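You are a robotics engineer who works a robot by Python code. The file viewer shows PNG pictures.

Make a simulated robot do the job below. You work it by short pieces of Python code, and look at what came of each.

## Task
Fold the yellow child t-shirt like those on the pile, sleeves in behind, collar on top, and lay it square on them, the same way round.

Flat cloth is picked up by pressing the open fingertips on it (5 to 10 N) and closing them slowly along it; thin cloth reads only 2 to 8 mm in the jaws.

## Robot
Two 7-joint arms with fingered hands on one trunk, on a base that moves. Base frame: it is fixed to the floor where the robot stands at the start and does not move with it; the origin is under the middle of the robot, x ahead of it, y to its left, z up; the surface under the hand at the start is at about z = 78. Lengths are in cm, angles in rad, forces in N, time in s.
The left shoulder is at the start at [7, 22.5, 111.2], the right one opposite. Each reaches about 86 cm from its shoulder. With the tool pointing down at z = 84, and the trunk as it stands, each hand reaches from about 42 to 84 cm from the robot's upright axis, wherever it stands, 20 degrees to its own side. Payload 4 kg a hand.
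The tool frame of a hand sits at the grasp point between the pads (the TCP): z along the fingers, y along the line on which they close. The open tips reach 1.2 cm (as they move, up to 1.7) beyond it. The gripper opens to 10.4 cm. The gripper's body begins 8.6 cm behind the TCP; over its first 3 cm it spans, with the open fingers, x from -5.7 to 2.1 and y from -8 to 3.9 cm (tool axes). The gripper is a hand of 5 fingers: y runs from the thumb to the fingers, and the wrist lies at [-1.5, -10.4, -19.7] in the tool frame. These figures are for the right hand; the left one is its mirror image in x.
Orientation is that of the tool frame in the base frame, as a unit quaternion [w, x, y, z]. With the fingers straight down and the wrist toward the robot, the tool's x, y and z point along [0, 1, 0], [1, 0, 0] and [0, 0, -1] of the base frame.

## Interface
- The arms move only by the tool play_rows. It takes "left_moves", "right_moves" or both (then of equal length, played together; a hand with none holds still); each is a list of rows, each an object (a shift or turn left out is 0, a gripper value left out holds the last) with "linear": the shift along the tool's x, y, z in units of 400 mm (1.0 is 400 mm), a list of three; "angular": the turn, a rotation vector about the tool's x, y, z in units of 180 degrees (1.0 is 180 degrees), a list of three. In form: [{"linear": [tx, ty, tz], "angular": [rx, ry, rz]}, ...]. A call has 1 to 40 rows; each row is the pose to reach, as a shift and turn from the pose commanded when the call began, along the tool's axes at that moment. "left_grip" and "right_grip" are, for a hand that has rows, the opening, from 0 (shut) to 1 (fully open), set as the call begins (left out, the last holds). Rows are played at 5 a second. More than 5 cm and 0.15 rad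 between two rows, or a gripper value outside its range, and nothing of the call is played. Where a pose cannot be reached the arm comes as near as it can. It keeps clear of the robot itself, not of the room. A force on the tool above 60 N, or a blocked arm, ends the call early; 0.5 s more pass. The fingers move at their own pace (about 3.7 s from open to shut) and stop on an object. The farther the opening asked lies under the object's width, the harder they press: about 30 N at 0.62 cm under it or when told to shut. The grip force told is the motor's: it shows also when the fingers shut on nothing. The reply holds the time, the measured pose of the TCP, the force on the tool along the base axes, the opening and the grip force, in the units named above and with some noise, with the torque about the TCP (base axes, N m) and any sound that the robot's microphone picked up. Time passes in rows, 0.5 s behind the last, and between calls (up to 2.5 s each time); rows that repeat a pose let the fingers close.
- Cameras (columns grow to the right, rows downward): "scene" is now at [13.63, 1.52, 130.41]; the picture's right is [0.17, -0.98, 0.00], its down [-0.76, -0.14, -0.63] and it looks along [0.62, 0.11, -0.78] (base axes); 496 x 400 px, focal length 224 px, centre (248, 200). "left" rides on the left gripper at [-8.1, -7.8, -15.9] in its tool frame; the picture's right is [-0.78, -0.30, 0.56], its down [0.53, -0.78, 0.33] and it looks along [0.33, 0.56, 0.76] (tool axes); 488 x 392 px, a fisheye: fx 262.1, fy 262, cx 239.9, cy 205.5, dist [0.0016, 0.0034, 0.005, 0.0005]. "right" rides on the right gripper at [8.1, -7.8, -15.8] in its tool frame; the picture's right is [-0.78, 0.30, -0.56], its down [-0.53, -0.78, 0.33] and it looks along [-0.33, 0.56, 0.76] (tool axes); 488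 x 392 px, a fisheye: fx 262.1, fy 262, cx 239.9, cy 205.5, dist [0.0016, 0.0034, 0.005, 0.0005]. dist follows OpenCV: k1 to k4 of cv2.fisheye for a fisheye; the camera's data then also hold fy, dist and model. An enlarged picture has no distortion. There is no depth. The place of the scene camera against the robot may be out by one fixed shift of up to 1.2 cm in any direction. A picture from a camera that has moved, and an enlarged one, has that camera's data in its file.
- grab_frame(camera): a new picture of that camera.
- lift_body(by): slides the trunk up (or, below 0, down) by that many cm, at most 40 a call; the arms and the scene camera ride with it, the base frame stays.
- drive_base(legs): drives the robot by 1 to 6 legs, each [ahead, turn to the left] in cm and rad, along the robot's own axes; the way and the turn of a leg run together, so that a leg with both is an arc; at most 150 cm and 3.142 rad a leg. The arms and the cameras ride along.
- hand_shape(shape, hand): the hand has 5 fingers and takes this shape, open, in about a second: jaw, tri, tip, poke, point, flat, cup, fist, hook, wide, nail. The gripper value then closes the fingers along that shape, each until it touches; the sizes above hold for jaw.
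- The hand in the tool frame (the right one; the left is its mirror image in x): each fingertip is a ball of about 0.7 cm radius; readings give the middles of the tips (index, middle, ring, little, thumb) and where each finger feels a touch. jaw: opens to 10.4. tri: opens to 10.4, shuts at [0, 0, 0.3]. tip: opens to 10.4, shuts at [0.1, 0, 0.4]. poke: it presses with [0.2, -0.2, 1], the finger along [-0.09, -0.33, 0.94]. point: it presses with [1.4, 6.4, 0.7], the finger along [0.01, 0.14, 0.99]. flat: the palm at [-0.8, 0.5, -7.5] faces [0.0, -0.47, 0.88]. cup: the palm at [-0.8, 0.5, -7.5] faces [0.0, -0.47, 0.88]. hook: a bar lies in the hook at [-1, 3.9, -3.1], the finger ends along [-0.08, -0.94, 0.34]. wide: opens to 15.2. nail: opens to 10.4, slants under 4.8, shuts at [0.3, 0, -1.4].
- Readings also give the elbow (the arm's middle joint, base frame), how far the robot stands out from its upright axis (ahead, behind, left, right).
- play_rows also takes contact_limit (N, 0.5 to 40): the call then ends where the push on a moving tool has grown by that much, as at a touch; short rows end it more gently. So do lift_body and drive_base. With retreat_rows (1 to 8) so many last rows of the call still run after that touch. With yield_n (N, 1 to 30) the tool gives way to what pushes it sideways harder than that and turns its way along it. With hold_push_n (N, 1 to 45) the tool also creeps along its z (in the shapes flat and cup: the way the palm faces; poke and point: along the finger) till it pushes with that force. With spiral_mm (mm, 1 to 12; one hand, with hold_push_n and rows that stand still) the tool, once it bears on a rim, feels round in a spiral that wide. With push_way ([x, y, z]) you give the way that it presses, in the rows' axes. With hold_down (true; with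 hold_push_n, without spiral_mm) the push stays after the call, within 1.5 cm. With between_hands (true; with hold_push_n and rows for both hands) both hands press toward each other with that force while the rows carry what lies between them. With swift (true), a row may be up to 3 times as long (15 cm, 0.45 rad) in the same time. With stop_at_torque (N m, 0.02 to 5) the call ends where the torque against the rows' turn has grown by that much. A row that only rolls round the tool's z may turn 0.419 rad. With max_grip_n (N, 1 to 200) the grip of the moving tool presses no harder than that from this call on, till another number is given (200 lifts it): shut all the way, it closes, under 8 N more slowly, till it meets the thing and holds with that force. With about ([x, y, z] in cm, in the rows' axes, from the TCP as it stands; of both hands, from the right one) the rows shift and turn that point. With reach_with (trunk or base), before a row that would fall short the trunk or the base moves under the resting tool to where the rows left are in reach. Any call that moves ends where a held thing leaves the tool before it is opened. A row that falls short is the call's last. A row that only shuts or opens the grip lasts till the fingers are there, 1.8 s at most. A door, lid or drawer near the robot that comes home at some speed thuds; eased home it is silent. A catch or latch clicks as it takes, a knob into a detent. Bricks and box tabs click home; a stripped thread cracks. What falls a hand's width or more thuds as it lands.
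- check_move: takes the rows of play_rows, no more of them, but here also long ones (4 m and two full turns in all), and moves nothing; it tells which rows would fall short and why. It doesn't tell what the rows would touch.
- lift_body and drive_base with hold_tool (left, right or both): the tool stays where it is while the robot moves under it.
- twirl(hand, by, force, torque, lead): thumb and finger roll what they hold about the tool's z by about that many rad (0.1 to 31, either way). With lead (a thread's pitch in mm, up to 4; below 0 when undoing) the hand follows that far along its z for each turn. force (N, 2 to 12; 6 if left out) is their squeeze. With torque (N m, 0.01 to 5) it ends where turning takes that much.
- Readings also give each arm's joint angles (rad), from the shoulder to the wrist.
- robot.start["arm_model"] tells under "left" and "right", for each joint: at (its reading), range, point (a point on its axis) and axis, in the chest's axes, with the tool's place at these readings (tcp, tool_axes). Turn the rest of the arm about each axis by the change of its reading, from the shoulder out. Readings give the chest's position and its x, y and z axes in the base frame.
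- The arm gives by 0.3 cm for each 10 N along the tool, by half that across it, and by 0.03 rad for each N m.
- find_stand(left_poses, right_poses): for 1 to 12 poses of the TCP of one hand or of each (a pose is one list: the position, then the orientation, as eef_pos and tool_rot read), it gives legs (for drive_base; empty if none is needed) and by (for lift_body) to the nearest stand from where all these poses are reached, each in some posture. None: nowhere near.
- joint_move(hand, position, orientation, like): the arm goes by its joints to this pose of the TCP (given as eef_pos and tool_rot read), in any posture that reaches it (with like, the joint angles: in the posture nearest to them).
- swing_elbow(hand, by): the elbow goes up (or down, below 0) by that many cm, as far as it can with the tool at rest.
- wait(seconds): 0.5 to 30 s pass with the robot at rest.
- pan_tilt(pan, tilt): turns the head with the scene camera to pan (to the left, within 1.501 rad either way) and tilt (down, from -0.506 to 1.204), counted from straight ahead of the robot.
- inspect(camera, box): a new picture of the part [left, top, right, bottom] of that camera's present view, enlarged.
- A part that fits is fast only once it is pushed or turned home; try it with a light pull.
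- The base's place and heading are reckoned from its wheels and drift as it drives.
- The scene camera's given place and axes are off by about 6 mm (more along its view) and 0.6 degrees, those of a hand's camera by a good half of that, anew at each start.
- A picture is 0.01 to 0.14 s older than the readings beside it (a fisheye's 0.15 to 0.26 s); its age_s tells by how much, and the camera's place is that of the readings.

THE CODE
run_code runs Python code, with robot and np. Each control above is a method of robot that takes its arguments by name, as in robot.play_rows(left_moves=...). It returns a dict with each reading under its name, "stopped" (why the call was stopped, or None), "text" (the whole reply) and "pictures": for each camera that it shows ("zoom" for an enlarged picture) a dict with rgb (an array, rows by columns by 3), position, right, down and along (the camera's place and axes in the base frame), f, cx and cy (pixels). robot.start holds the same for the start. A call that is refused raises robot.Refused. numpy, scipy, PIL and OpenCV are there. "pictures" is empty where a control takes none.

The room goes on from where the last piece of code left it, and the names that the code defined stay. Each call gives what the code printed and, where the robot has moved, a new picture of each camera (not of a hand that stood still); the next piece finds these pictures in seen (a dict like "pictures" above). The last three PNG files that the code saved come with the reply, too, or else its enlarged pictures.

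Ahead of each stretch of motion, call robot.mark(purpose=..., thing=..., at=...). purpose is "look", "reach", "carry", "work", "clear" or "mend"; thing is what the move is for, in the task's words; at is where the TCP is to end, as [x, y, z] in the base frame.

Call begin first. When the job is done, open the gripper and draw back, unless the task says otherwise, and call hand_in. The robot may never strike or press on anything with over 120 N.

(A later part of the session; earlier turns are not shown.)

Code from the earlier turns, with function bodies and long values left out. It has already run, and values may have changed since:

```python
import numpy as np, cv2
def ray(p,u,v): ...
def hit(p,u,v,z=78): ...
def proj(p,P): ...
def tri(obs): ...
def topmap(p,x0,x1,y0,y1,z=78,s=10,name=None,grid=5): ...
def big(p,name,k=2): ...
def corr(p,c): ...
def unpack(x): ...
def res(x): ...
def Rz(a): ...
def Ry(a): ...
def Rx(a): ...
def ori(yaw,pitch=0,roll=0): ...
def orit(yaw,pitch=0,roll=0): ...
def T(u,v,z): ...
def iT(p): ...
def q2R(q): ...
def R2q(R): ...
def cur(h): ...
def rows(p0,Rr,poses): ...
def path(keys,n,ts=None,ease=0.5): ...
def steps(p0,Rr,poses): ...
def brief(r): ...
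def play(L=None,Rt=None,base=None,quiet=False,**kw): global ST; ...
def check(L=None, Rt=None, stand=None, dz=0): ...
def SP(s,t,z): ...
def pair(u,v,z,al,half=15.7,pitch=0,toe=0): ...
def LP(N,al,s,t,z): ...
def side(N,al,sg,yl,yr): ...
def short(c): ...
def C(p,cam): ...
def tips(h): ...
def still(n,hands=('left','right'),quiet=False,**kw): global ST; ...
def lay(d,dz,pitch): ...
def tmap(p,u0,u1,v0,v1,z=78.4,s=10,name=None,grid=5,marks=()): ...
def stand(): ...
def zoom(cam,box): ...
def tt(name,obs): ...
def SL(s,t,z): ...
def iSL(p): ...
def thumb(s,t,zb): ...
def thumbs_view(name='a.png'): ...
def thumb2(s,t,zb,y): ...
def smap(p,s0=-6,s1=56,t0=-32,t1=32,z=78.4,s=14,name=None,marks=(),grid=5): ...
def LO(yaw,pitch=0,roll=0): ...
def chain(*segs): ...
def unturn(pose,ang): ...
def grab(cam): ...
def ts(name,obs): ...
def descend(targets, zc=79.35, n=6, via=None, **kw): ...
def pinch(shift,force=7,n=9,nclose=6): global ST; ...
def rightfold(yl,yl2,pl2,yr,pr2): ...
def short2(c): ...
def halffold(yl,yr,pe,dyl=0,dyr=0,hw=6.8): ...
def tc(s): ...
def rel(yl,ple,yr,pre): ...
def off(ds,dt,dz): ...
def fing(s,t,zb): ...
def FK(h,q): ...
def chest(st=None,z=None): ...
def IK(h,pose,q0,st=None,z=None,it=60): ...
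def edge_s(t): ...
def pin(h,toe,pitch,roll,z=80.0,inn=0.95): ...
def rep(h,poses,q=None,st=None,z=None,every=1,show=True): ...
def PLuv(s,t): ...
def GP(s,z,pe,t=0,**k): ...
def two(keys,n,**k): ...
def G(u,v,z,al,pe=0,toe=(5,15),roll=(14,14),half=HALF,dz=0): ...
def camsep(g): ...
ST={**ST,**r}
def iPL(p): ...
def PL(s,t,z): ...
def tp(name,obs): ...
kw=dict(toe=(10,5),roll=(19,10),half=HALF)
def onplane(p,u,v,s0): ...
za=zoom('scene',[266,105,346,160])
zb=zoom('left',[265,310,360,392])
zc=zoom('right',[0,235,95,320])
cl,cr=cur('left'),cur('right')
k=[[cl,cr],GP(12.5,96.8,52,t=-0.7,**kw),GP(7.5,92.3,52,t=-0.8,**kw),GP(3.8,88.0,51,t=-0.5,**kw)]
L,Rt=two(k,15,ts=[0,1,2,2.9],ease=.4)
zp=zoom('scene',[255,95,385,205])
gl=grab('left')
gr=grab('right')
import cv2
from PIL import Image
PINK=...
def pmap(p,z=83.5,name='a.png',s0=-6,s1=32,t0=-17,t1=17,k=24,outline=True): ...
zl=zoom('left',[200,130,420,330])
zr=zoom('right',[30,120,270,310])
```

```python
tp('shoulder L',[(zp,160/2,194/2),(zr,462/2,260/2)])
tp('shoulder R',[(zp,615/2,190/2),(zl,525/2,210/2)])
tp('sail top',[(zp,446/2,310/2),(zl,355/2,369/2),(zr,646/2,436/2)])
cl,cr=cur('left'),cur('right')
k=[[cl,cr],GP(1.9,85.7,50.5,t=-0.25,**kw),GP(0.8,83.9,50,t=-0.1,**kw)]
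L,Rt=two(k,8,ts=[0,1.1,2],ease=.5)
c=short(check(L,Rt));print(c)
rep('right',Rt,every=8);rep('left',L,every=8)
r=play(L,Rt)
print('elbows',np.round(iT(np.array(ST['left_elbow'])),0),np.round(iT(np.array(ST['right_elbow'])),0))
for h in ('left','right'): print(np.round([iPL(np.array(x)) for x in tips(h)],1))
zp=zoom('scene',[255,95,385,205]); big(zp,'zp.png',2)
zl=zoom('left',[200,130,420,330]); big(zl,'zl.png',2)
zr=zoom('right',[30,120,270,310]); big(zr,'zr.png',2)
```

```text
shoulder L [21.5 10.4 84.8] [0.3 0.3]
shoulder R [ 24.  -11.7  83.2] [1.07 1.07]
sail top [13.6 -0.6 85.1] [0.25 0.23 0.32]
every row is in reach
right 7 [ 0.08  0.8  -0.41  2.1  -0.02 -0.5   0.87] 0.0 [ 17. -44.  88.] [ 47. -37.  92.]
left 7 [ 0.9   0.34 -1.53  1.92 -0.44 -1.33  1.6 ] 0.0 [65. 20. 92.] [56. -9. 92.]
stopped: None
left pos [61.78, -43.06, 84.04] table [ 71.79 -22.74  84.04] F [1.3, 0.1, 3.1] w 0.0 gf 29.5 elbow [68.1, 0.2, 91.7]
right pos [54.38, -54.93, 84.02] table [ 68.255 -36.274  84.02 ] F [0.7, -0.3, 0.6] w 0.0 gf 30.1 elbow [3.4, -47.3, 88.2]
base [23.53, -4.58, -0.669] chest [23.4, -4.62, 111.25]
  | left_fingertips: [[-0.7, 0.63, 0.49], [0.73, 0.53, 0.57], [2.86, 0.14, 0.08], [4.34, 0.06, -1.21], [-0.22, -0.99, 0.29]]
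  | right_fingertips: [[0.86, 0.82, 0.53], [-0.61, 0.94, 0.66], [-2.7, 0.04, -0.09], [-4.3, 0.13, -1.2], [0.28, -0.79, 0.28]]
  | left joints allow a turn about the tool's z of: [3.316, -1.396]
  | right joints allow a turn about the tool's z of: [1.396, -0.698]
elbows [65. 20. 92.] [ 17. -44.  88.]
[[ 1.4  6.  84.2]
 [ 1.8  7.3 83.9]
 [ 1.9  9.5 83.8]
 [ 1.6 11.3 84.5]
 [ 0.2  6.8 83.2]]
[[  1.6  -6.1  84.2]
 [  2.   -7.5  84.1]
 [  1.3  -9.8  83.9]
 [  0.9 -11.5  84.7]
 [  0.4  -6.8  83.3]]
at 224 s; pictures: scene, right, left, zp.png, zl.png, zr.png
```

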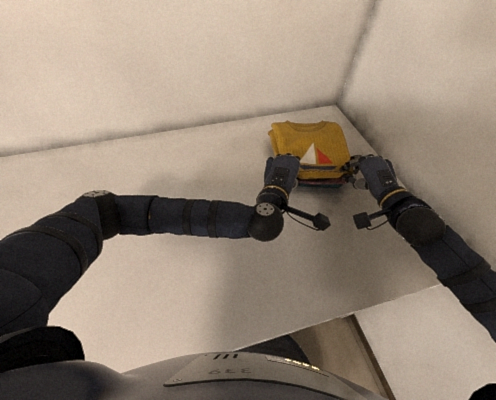

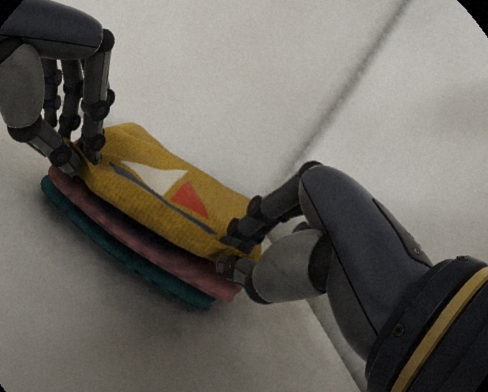

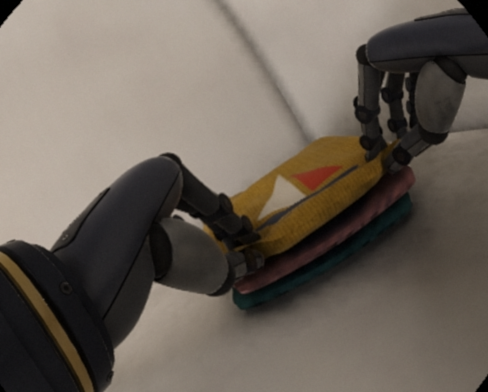

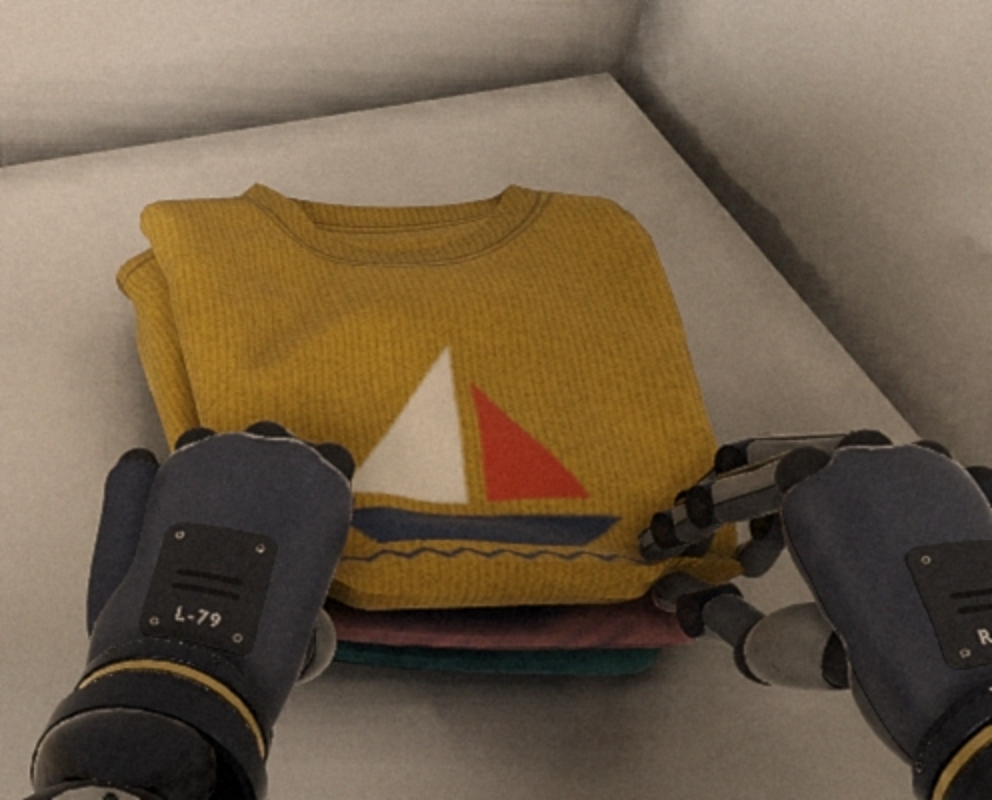

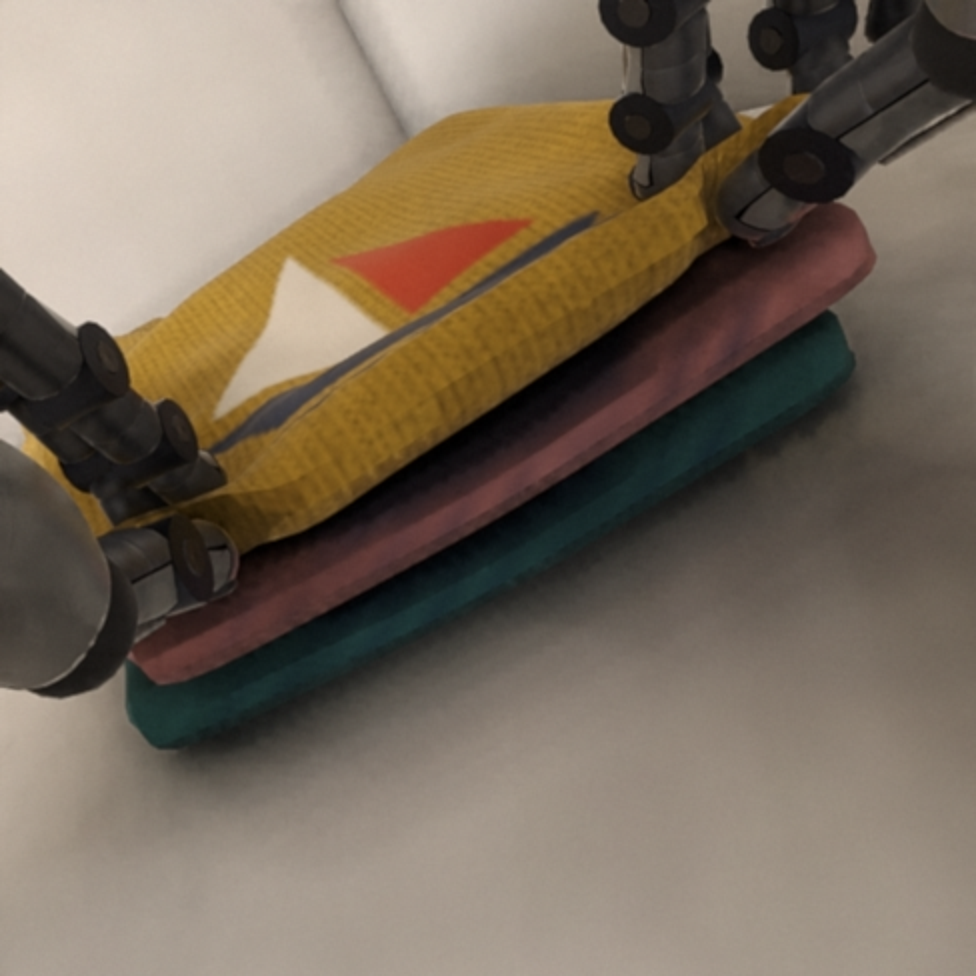

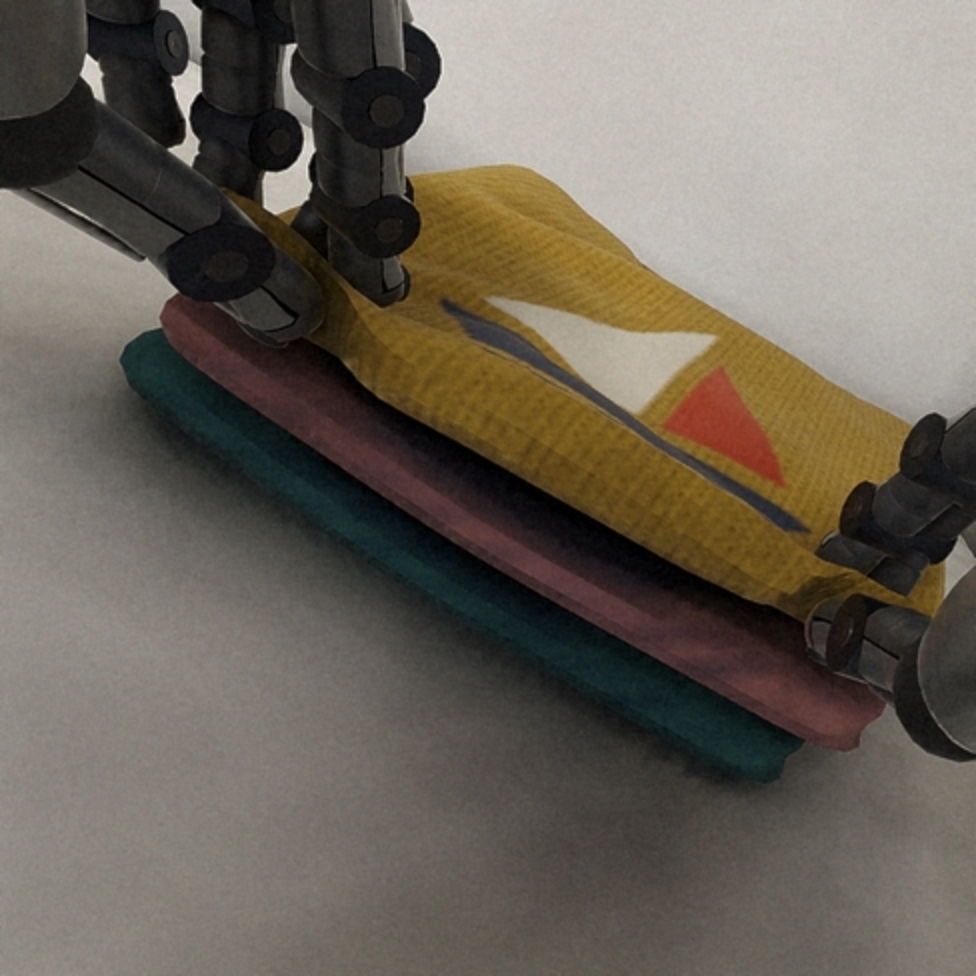

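```python
tp('sail top',[(zp,448/2,346/2),(zl,289/2,257/2),(zr,718/2,334/2)])
tp('red top',[(zp,472/2,383/2),(zl,330/2,261/2),(zr,722/2,367/2)])
tp('red R',[(zp,588/2,497/2),(zl,536/2,220/2),(zr,783/2,487/2)])
tp('red L',[(zp,486/2,500/2),(zl,411/2,313/2),(zr,665/2,427/2)])
tp('hull R',[(zp,620/2,517/2),(zl,602/2,213/2),(zr,810/2,530/2)])
tp('shoulder L',[(zp,152/2,204/2),(zr,515/2,166/2)])
tp('pink NL',[(zl,160/2,682/2),(zr,162/2,320/2)])
tp('teal NL',[(zl,162/2,747/2),(zr,122/2,362/2)])
tp('teal NR',[(zl,853/2,364/2),(zr,778/2,778/2),(zp,648/2,670/2)])
for z in (83.5,84.5,85.5):
    print(z,[np.round(iPL(hit(zp,u/2,v/2,z))[:2],1) for u,v in [(257,183),(515,185),(145,208),(635,215),(118,280)]])
pmap(zp,84.5,'a.png')
```

```text
sail top [11.7 -0.3 85. ] [0.15 0.16 0.27]
red top [10.1 -1.1 84.5] [0.15 0.14 0.27]
red R [ 4.3 -4.6 84.1] [0.17 0.23 0.31]
red L [ 4.7 -0.9 83.6] [0.11 0.17 0.24]
hull R [ 3.7 -5.8 83.6] [0.19 0.23 0.29]
shoulder L [20.4 11.2 84.8] [0.67 0.67]
pink NL [ 0.2  8.6 81.3] [0.03 0.03]
teal NL [ 1.   9.6 79.5] [0.02 0.02]
teal NR [ 0.5 -7.9 78.6] [0.07 0.05 0.09]
83.5 [array([24.6,  5.5]), array([24.4, -6.1]), array([22.8, 10.7]), array([ 22.3, -11. ]), array([17.8, 12.2])]
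84.5 [array([23.2,  5.8]), array([23. , -5.5]), array([21.4, 10.9]), array([ 20.9, -10.3]), array([16.6, 12.4])]
85.5 [array([21.7,  6.1]), array([21.6, -5. ]), array([20. , 11.1]), array([19.6, -9.6]), array([15.3, 12.5])]
at 224 s; pictures: a.png
```

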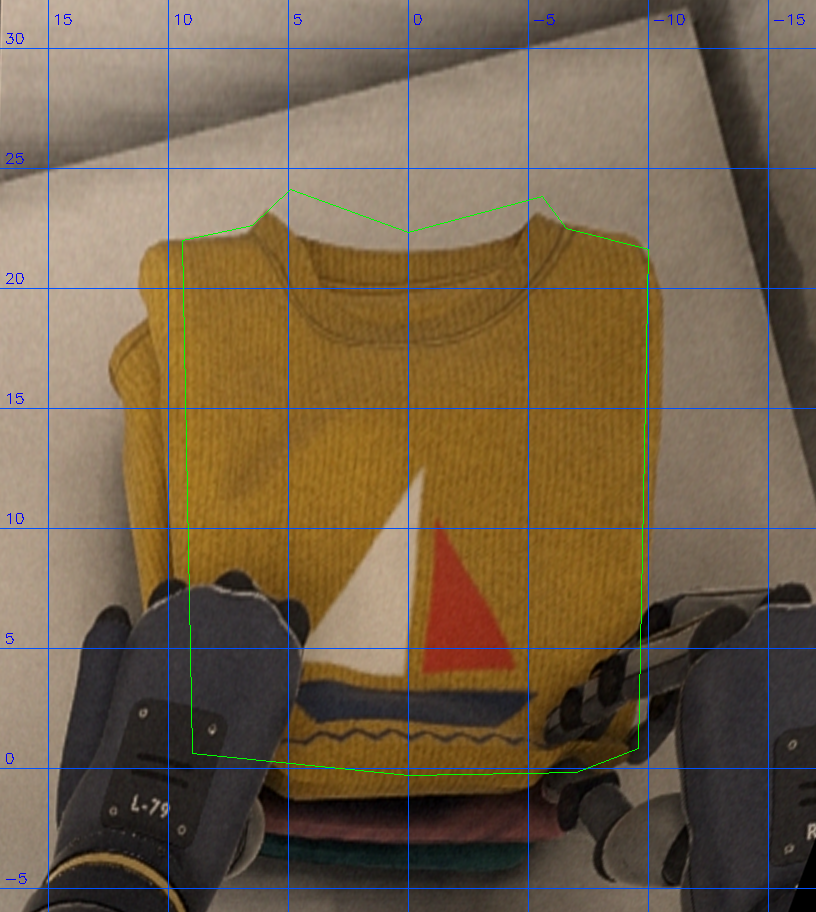

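```python
cl,cr=cur('left'),cur('right')
def rel(c,dy,ds=0,dz=0): return (c[0]+c[1][:,1]*dy+PL(ds,0,dz)-PL(0,0,0),c[1])
k=[[cl,cr],[rel(cl,.75),rel(cr,.75)],[rel(cl,1.2,-2.5,0),rel(cr,1.2,-2.5,0)],GP(-4.5,87.5,44,t=.5,**{**kw,'half':7.5}),GP(-5,95,32,t=3,toe=(10,3),roll=(17,5),half=9)]
L,Rt=two(k,18,ts=[0,3.5,7,11,18],ease=.15)
print(short(check(L,Rt)),steps(*cl,L),steps(*cr,Rt),camsep(k[-1]),camsep(k[-2]))
rep('right',Rt,every=3);rep('left',L,every=3)
```

```text
every row is in reach (np.float64(1.4723604906831151), 0.031165156440443657) (np.float64(1.449132570501236), 0.03353899520054481) 9.5 8.8
right 2 [ 0.11  0.81 -0.43  2.09  0.01 -0.51  0.86] 0.0 [ 18. -44.  88.] [ 48. -37.  92.]
right 5 [ 0.07  0.83 -0.4   2.13 -0.   -0.52  0.87] 0.0 [ 17. -44.  89.] [ 47. -36.  92.]
right 8 [ 0.    0.91 -0.36  2.25  0.05 -0.6   0.9 ] 0.0 [ 15. -46.  90.] [ 44. -36.  95.]
right 11 [ 0.08  1.   -0.37  2.36  0.19 -0.79  0.9 ] 0.0 [ 16. -48.  93.] [ 43. -35.  99.]
right 14 [ 0.29  1.   -0.42  2.42  0.37 -1.04  0.87] 0.0 [ 19. -49.  94.] [ 44. -34. 104.]
right 17 [ 0.5   0.96 -0.45  2.43  0.54 -1.28  0.84] 0.0 [ 23. -50.  95.] [ 45. -33. 109.]
left 2 [ 0.92  0.33 -1.52  1.91 -0.43 -1.32  1.59] 0.0 [65. 20. 92.] [ 56. -10.  92.]
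left 5 [ 0.91  0.33 -1.53  1.94 -0.44 -1.36  1.58] 0.0 [65. 20. 92.] [55. -9. 92.]
left 8 [ 0.9   0.33 -1.52  2.05 -0.38 -1.45  1.54] 0.0 [65. 20. 91.] [53. -8. 94.]
left 11 [ 0.92  0.35 -1.44  2.18 -0.23 -1.56  1.47] 0.0 [65. 21. 92.] [52. -6. 99.]
left 14 [ 0.97  0.36 -1.33  2.27 -0.03 -1.65  1.41] 0.0 [66. 21. 94.] [ 52.  -5. 104.]
left 17 [ 1.03  0.37 -1.2   2.3   0.18 -1.72  1.36] 0.0 [68. 21. 96.] [ 54.  -4. 108.]
at 224 s; pictures: scene
```

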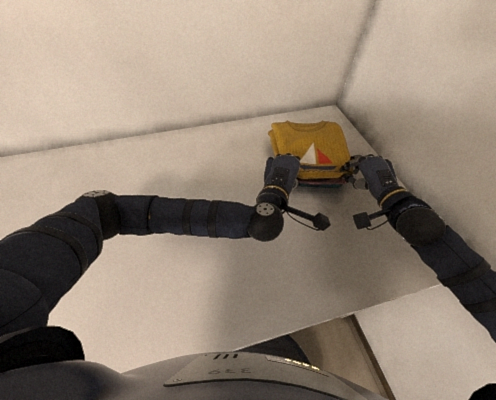

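```python
k=[[cl,cr],[rel(cl,.75),rel(cr,.75)],[rel(cl,1.2,-2.5,0),rel(cr,1.2,-2.5,0)],GP(-4.8,88,44,t=2,toe=(10,3),roll=(19,7),half=8),GP(-5,93,36,t=6,toe=(10,0),roll=(17,4),half=9.5)]
L,Rt=two(k,17,ts=[0,3.5,7,11.5,17],ease=.15)
c=short(check(L,Rt));print(c,camsep(k[-1]),camsep(k[-2]))
rep('right',Rt,every=3)
robot.mark(purpose='clear',thing='folded yellow t-shirt',at=[float(x) for x in L[-1][0]])
r=play(L,Rt,left_grip=0.42,right_grip=0.42)
print('elbows',np.round(iT(np.array(ST['left_elbow'])),0),np.round(iT(np.array(ST['right_elbow'])),0))
zp=zoom('scene',[255,100,375,200]); big(zp,'zp.png',2)
gl=grab('left'); big(gl,'gl.png')
gr=grab('right'); big(gr,'gr.png')
```

```text
every row is in reach 10.0 8.7
right 2 [ 0.11  0.81 -0.43  2.09  0.01 -0.51  0.86] 0.0 [ 18. -44.  88.] [ 48. -37.  92.]
right 5 [ 0.07  0.83 -0.4   2.13 -0.   -0.52  0.87] 0.0 [ 17. -44.  89.] [ 47. -36.  92.]
right 8 [ 0.    0.87 -0.36  2.26  0.01 -0.64  0.89] 0.0 [ 15. -45.  89.] [ 44. -35.  94.]
right 11 [ 0.07  0.89 -0.38  2.4   0.08 -0.89  0.89] 0.0 [ 16. -46.  90.] [ 43. -33.  99.]
right 14 [ 0.24  0.85 -0.43  2.46  0.2  -1.16  0.86] 0.0 [ 20. -46.  90.] [ 44. -31. 103.]
right 16 [ 0.38  0.79 -0.47  2.47  0.26 -1.33  0.84] 0.0 [ 24. -46.  90.] [ 45. -30. 105.]
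stopped: None
left pos [61.41, -32.56, 92.88] table [ 68.314 -12.825  92.88 ] F [-0.9, 1.0, 2.0] w 4.4 gf 0.0 elbow [71.8, 5.2, 95.8]
right pos [51.38, -48.71, 92.9] table [ 63.541 -31.227  92.9  ] F [1.0, -0.2, -2.1] w 4.46 gf 0.1 elbow [9.3, -50.9, 89.6]
base [23.52, -4.58, -0.669] chest [23.43, -4.62, 111.28]
  | left_fingertips: [[-0.69, 2.9, 0.44], [1.15, 2.9, 0.37], [2.8, 3.04, 0.06], [4.26, 3.22, -1.17], [0.02, -3.01, 0.24]]
  | right_fingertips: [[0.58, 2.86, 0.45], [-1.1, 2.89, 0.31], [-2.77, 2.95, -0.01], [-4.22, 3.11, -1.2], [-0.05, -3.02, 0.37]]
  | left joints allow a turn about the tool's z of: [1.396, -0.698]
  | right joints allow a turn about the tool's z of: [1.222, -4.887]
elbows [67. 26. 96.] [ 24. -46.  90.]
at 228 s; pictures: scene, right, left, zp.png, gl.png, gr.png
```

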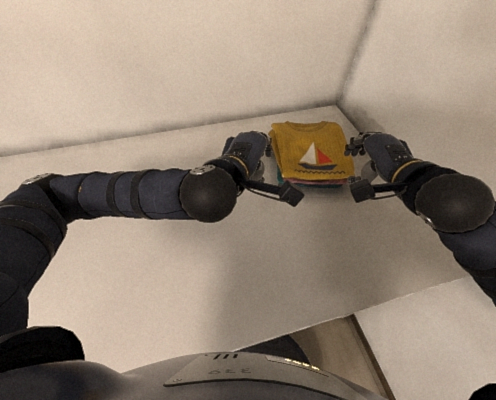

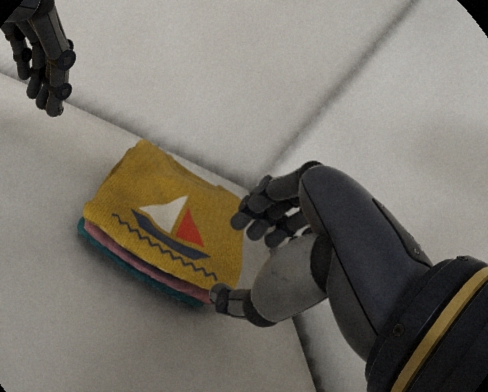

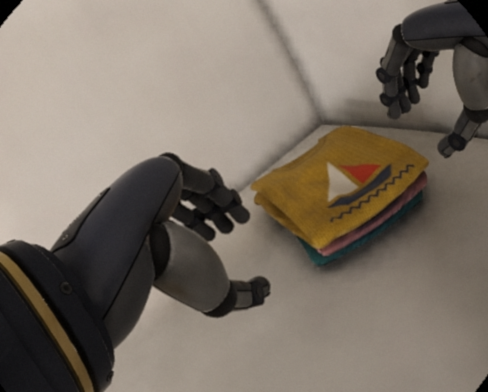

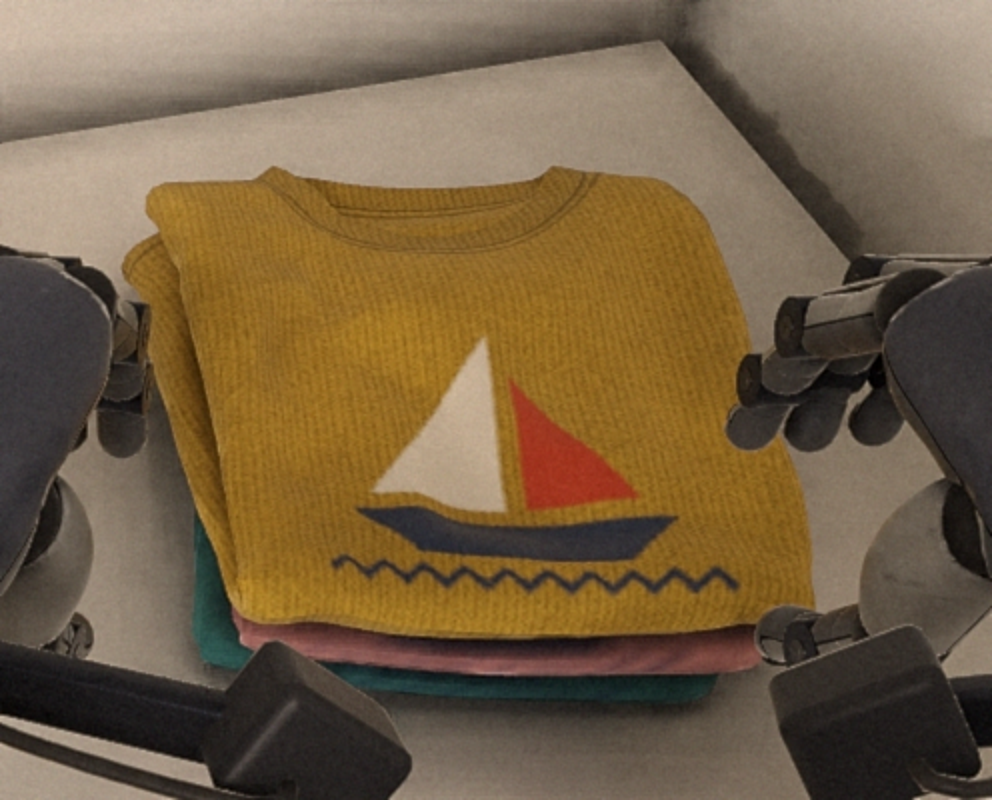

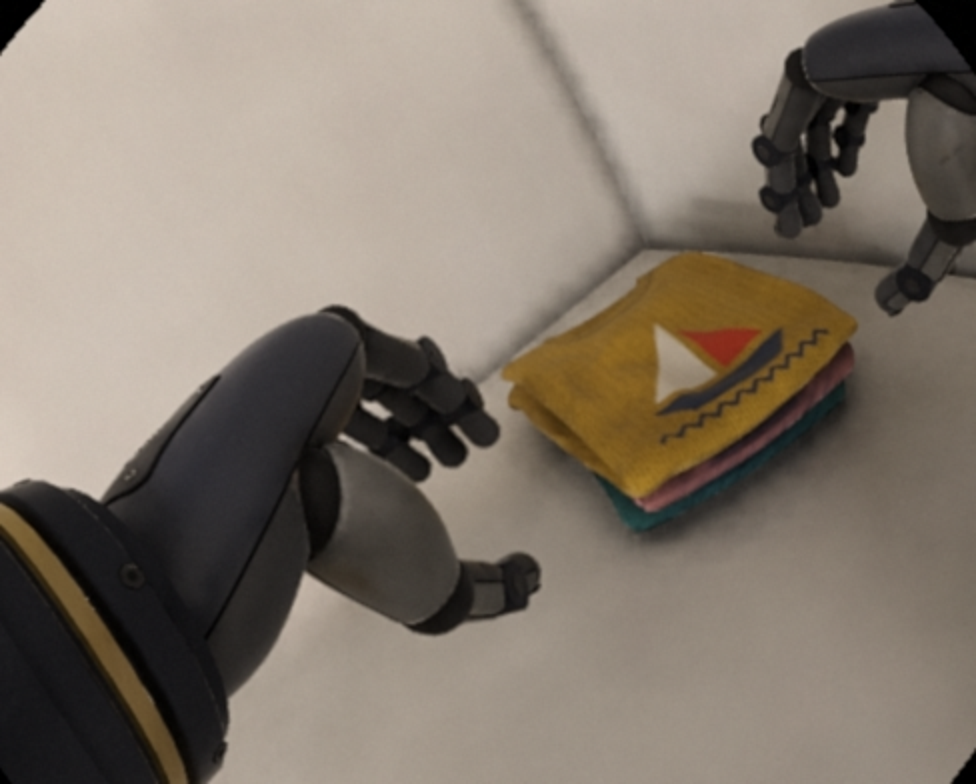

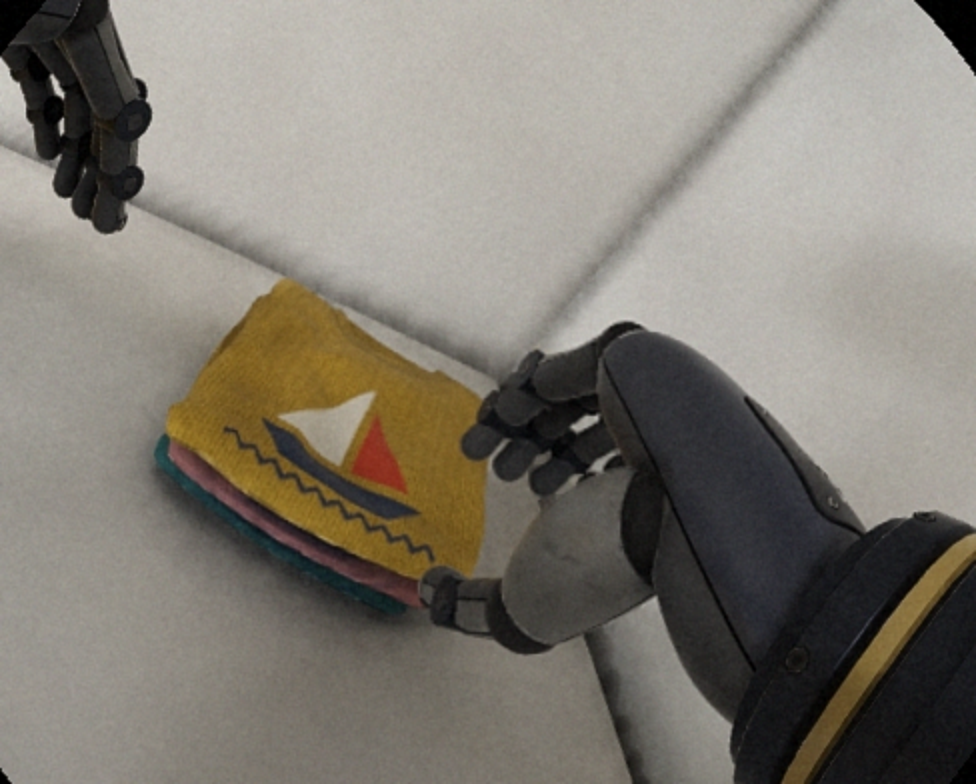

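```python
zl=zoom('left',[240,100,440,280]); big(zl,'zl.png',2)
zr=zoom('right',[65,125,265,320]); big(zr,'zr.png',2)
pmap(zp,84.3,'a.png')
```

```text
at 228 s; pictures: zl.png, zr.png, a.png
```

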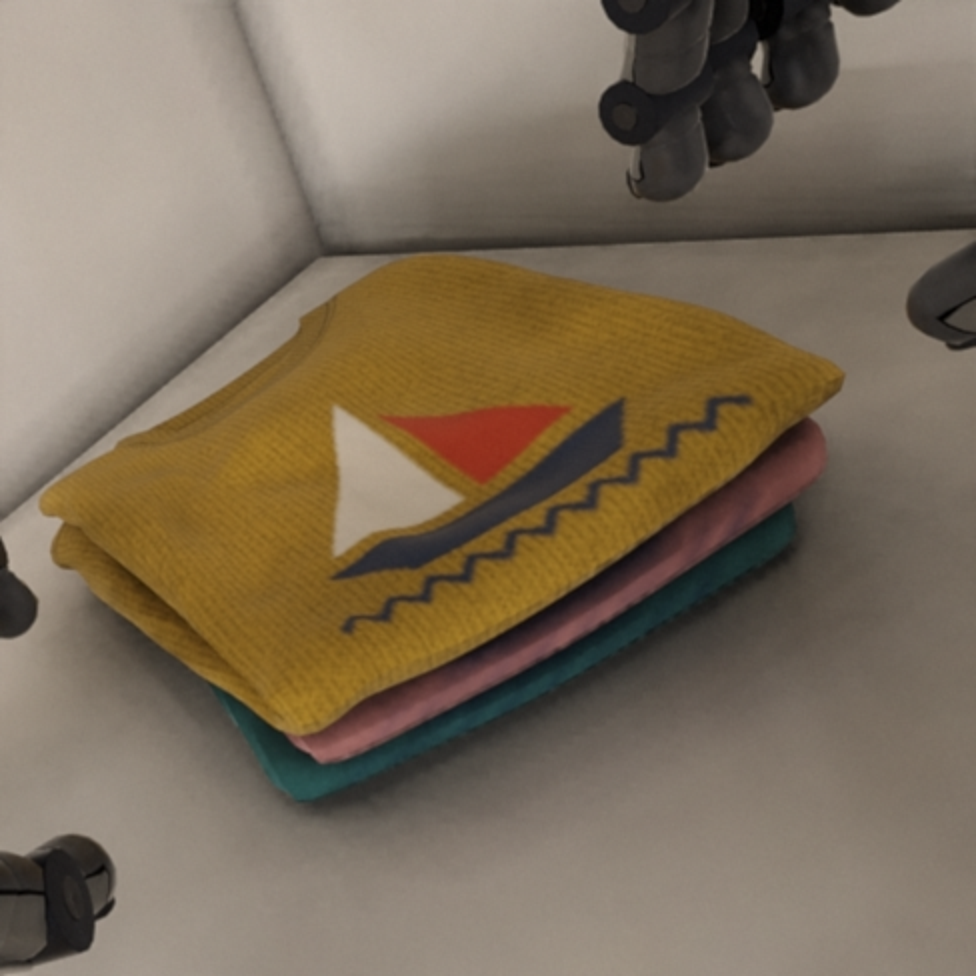

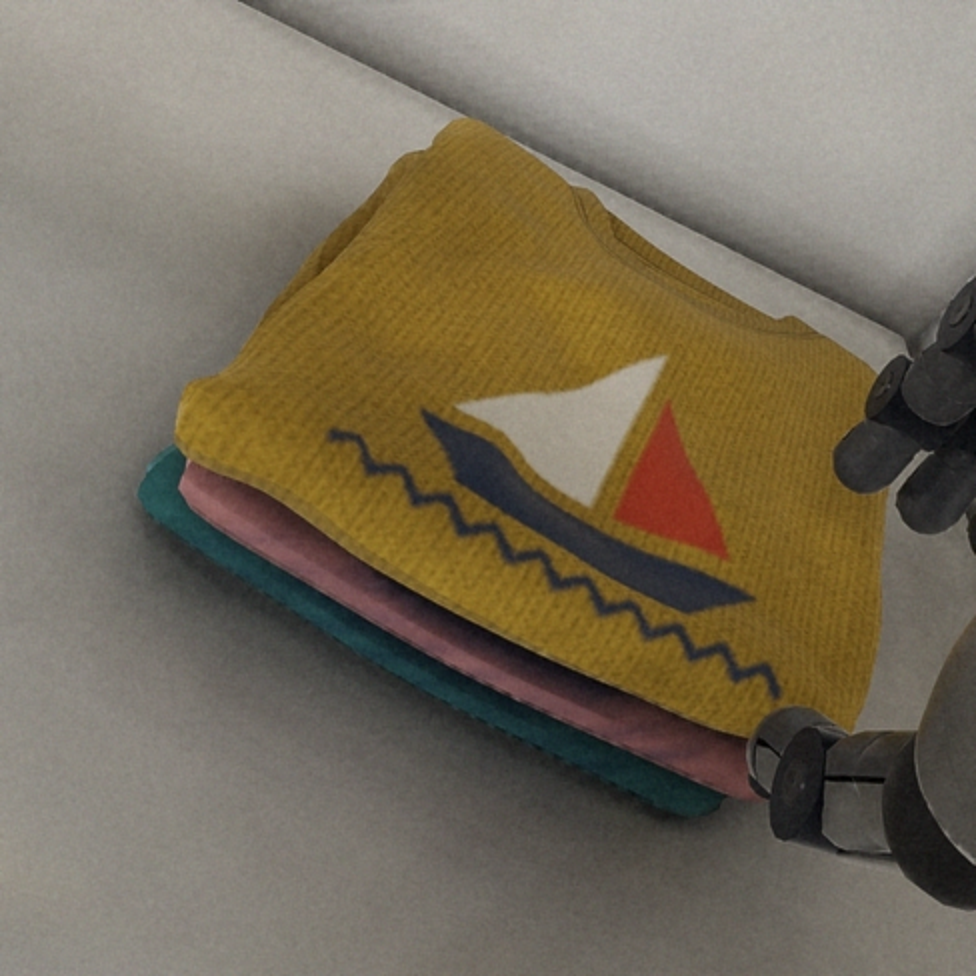

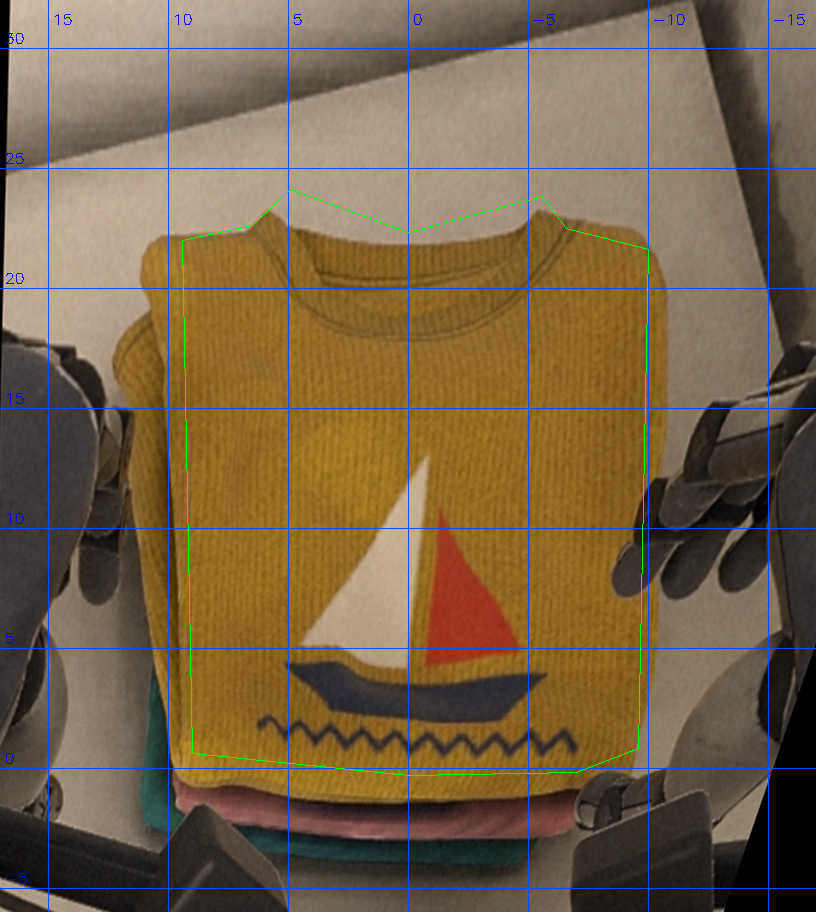

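```python
tp('neck L',[(zp,274/2,166/2),(zl,120/2,441/2),(zr,590/2,189/2)])
tp('neck R',[(zp,553/2,166/2),(zl,301/2,318/2),(zr,790/2,316/2)])
tp('shoulder L',[(zp,152/2,190/2),(zl,42/2,500/2),(zr,462/2,120/2)])
tp('hem L',[(zp,123/2,266/2),(zl,53/2,556/2)])
tp('sail top',[(zp,486/2,336/2),(zl,335/2,403/2),(zr,667/2,355/2)])
tp('sail L',[(zp,371/2,492/2),(zl,333/2,558/2),(zr,456/2,406/2)])
tp('hull L',[(zp,357/2,508/2),(zl,331/2,577/2),(zr,421/2,408/2)])
tp('hull R',[(zp,679/2,516/2),(zl,625/2,398/2),(zr,757/2,599/2)])
tp('wave L',[(zp,333/2,566/2),(zl,343/2,630/2),(zr,329/2,438/2)])
tp('wave R',[(zp,738/2,588/2),(zl,751/2,400/2),(zr,778/2,696/2)])
tp('NL',[(zp,236/2,604/2),(zl,298/2,730/2),(zr,176/2,435/2)])
tp('NR',[(zp,815/2,606/2),(zl,844/2,378/2)])
tp('shoulder R',[(zp,680/2,190/2),(zl,430/2,256/2)])
tp('pink NL',[(zp,241/2,642/2),(zl,322/2,760/2),(zr,180/2,490/2)])
```

```text
neck L [25.4  5.3 82.5] [0.16 0.09 0.22]
neck R [24.  -5.6 83.3] [0.39 0.13 0.49]
shoulder L [21.9 10.8 83.8] [0.22 0.13 0.3 ]
hem L [20.1 11.8 81.9] [0.04 0.04]
sail top [11.3 -0.2 85.5] [0.21 0.07 0.27]
sail L [ 4.5  4.7 84.6] [0.14 0.04 0.18]
hull L [ 3.5  5.3 84.9] [0.18 0.03 0.21]
hull R [ 3.3 -5.5 84.6] [0.23 0.03 0.23]
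wave L [ 0.6  6.6 85.3] [0.14 0.11 0.24]
wave R [-0.2 -6.4 85. ] [0.22 0.   0.22]
NL [ 0.1  9.4 83.7] [0.34 0.17 0.25]
NR [  0.6 -10.1  83.1] [0.17 0.17]
shoulder R [ 20.9 -10.6  84.3] [0.73 0.73]
pink NL [ 0.4  9.  81.6] [0.15 0.05 0.16]
at 228 s; pictures: none, as the robot has not moved
```

```python
cl,cr=cur('left'),cur('right')
eL=(T(66,14,102),orit(-18,18,-6));eR=(T(65,-12,103),orit(-2,16,2))
L=path([cl,eL],13,ease=.7);Rt=path([cr,eR],13,ease=.7)
c=short(check(L,Rt));print(c,steps(*cl,L),steps(*cr,Rt))
ok='every row' in c
q=np.array(ST['right_joint angles'])
for p in Rt:
    q,err,el,wr=IK('right',p,q); ok=ok and el[1]>-48.5 and err<.01
rep('right',Rt,every=3)
if ok:
    robot.mark(purpose='clear',thing='folded yellow t-shirt',at=[float(x) for x in eR[0]])
    r=play(L,Rt,left_grip=1,right_grip=1)
    print('elbows',np.round(iT(np.array(ST['left_elbow'])),0),np.round(iT(np.array(ST['right_elbow'])),0))
    zp=zoom('scene',[255,100,375,200]); big(zp,'zp.png',2)
    gr=grab('right'); big(gr,'gr.png')
    pmap(zp,84.3,'a.png')
```

```text
left hand would fall short: row 4, 5, 6, 7, 8, 9, 10, 11, 12, 13 (row 4: joint 4 at its end (1 is at the shoulder); short by 2.1 cm and 0.017 rad; the last pose is in rea (np.float64(2.9475586998967054), 0.02516482706197021) (np.float64(2.25701194994338), 0.030126589102055772)
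right 2 [ 0.51  0.69 -0.55  2.49  0.29 -1.5   0.81] 0.0 [ 28. -45.  89.] [ 46. -27. 108.]
right 5 [ 0.72  0.5  -0.66  2.48  0.33 -1.75  0.81] 0.0 [ 36. -42.  90.] [ 47. -22. 112.]
right 8 [ 0.9   0.29 -0.74  2.41  0.38 -1.96  0.83] 0.0 [ 44. -38.  92.] [ 48. -18. 116.]
right 11 [ 1.08  0.22 -0.84  2.34  0.52 -2.01  0.97] 0.0 [ 48. -37.  97.] [ 49. -14. 119.]
right 12 [ 1.11  0.21 -0.86  2.32  0.54 -2.01  1.  ] 0.0 [ 48. -37.  98.] [ 49. -14. 119.]
at 228 s; pictures: scene
```

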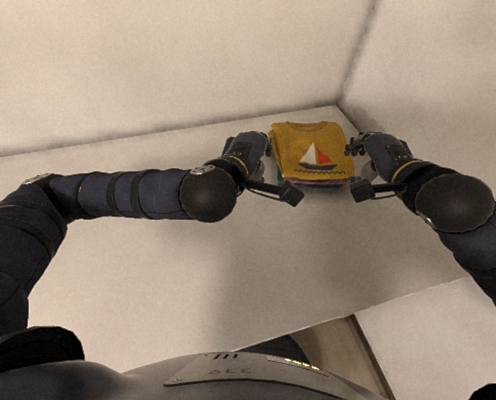

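```python
eL=(T(81,13,102),orit(-22,16,-6));eR=(T(66,-12,102),orit(2,8,2))
L=path([cl,(T(75,-2,98),orit(-26,22,-12)),eL],13,ease=.7);Rt=path([cr,eR],13,ease=.7)
c=short(check(L,Rt));print(c,steps(*cl,L),steps(*cr,Rt))
ok='every row' in c
q=np.array(ST['right_joint angles'])
for p in Rt:
    q,err,el,wr=IK('right',p,q); ok=ok and el[1]>-48.5 and err<.01
rep('right',Rt,every=3);rep('left',L,every=3)
if ok:
    robot.mark(purpose='clear',thing='folded yellow t-shirt',at=[float(x) for x in eR[0]])
    r=play(L,Rt,left_grip=1,right_grip=1)
    print('elbows',np.round(iT(np.array(ST['left_elbow'])),0),np.round(iT(np.array(ST['right_elbow'])),0))
    zp=zoom('scene',[255,100,375,200]); big(zp,'zp.png',2)
    gr=grab('right'); big(gr,'gr.png')
    pmap(zp,84.3,'a.png')
```

```text
every row is in reach (np.float64(3.10376507726472), 0.03306780798574147) (np.float64(2.220318069998003), 0.0457619734597051)
right 2 [ 0.53  0.69 -0.55  2.47  0.32 -1.5   0.8 ] 0.0 [ 29. -45.  90.] [ 46. -27. 108.]
right 5 [ 0.75  0.5  -0.65  2.43  0.42 -1.76  0.79] 0.0 [ 37. -42.  91.] [ 48. -23. 112.]
right 8 [ 0.93  0.29 -0.71  2.33  0.52 -1.95  0.8 ] 0.0 [ 44. -38.  93.] [ 51. -18. 117.]
right 11 [ 1.07  0.18 -0.77  2.22  0.63 -2.01  0.86] 0.0 [ 48. -36.  97.] [ 53. -15. 120.]
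right 12 [ 1.09  0.17 -0.79  2.2   0.65 -2.01  0.88] 0.0 [ 48. -35.  97.] [ 53. -15. 120.]
left 2 [ 1.03  0.71 -1.16  2.43  0.27 -1.52  1.37] 0.0 [67. 32. 98.] [ 57.   3. 108.]
left 5 [ 1.06  1.01 -0.99  2.42  0.61 -1.29  1.26] 0.0 [ 64.  40. 103.] [ 62.  10. 112.]
left 8 [ 1.11  1.26 -0.9   2.36  0.89 -1.19  1.1 ] 0.0 [ 60.  46. 107.] [ 66.  17. 115.]
left 11 [ 1.13  1.42 -0.86  2.29  1.06 -1.12  0.94] 0.0 [ 56.  49. 110.] [ 68.  21. 118.]
left 12 [ 1.13  1.44 -0.86  2.28  1.09 -1.11  0.91] 0.0 [ 55.  49. 110.] [ 68.  22. 118.]
stopped: None
left pos [81.16, -11.69, 101.99] table [ 80.965  12.974 101.99 ] F [-0.2, -1.3, 2.6] w 10.18 gf 0.1 elbow [67.5, 30.6, 109.8]
right pos [59.41, -31.03, 101.95] table [ 65.95  -11.959 101.95 ] F [1.2, 0.5, -0.9] w 9.83 gf 0.1 elbow [34.4, -51.3, 100.9]
base [23.52, -4.58, -0.669] chest [23.41, -4.6, 111.11]
  | left_fingertips: [[-0.6, 5.93, 0.32], [1.08, 5.89, 0.39], [2.79, 6.0, 0.02], [4.27, 5.75, -1.92], [0.02, -6.02, 0.18]]
  | right_fingertips: [[0.62, 5.78, 0.28], [-1.13, 5.92, 0.39], [-2.61, 5.84, -0.04], [-4.16, 5.42, -1.7], [0.02, -5.91, 0.23]]
  | left joints allow a turn about the tool's z of: [3.665, -2.094]
  | right joints allow a turn about the tool's z of: [2.269, -4.014]
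elbows [ 55.  49. 110.] [ 48. -39. 101.]
at 231 s; pictures: scene, right, left, zp.png, gr.png, a.png
```

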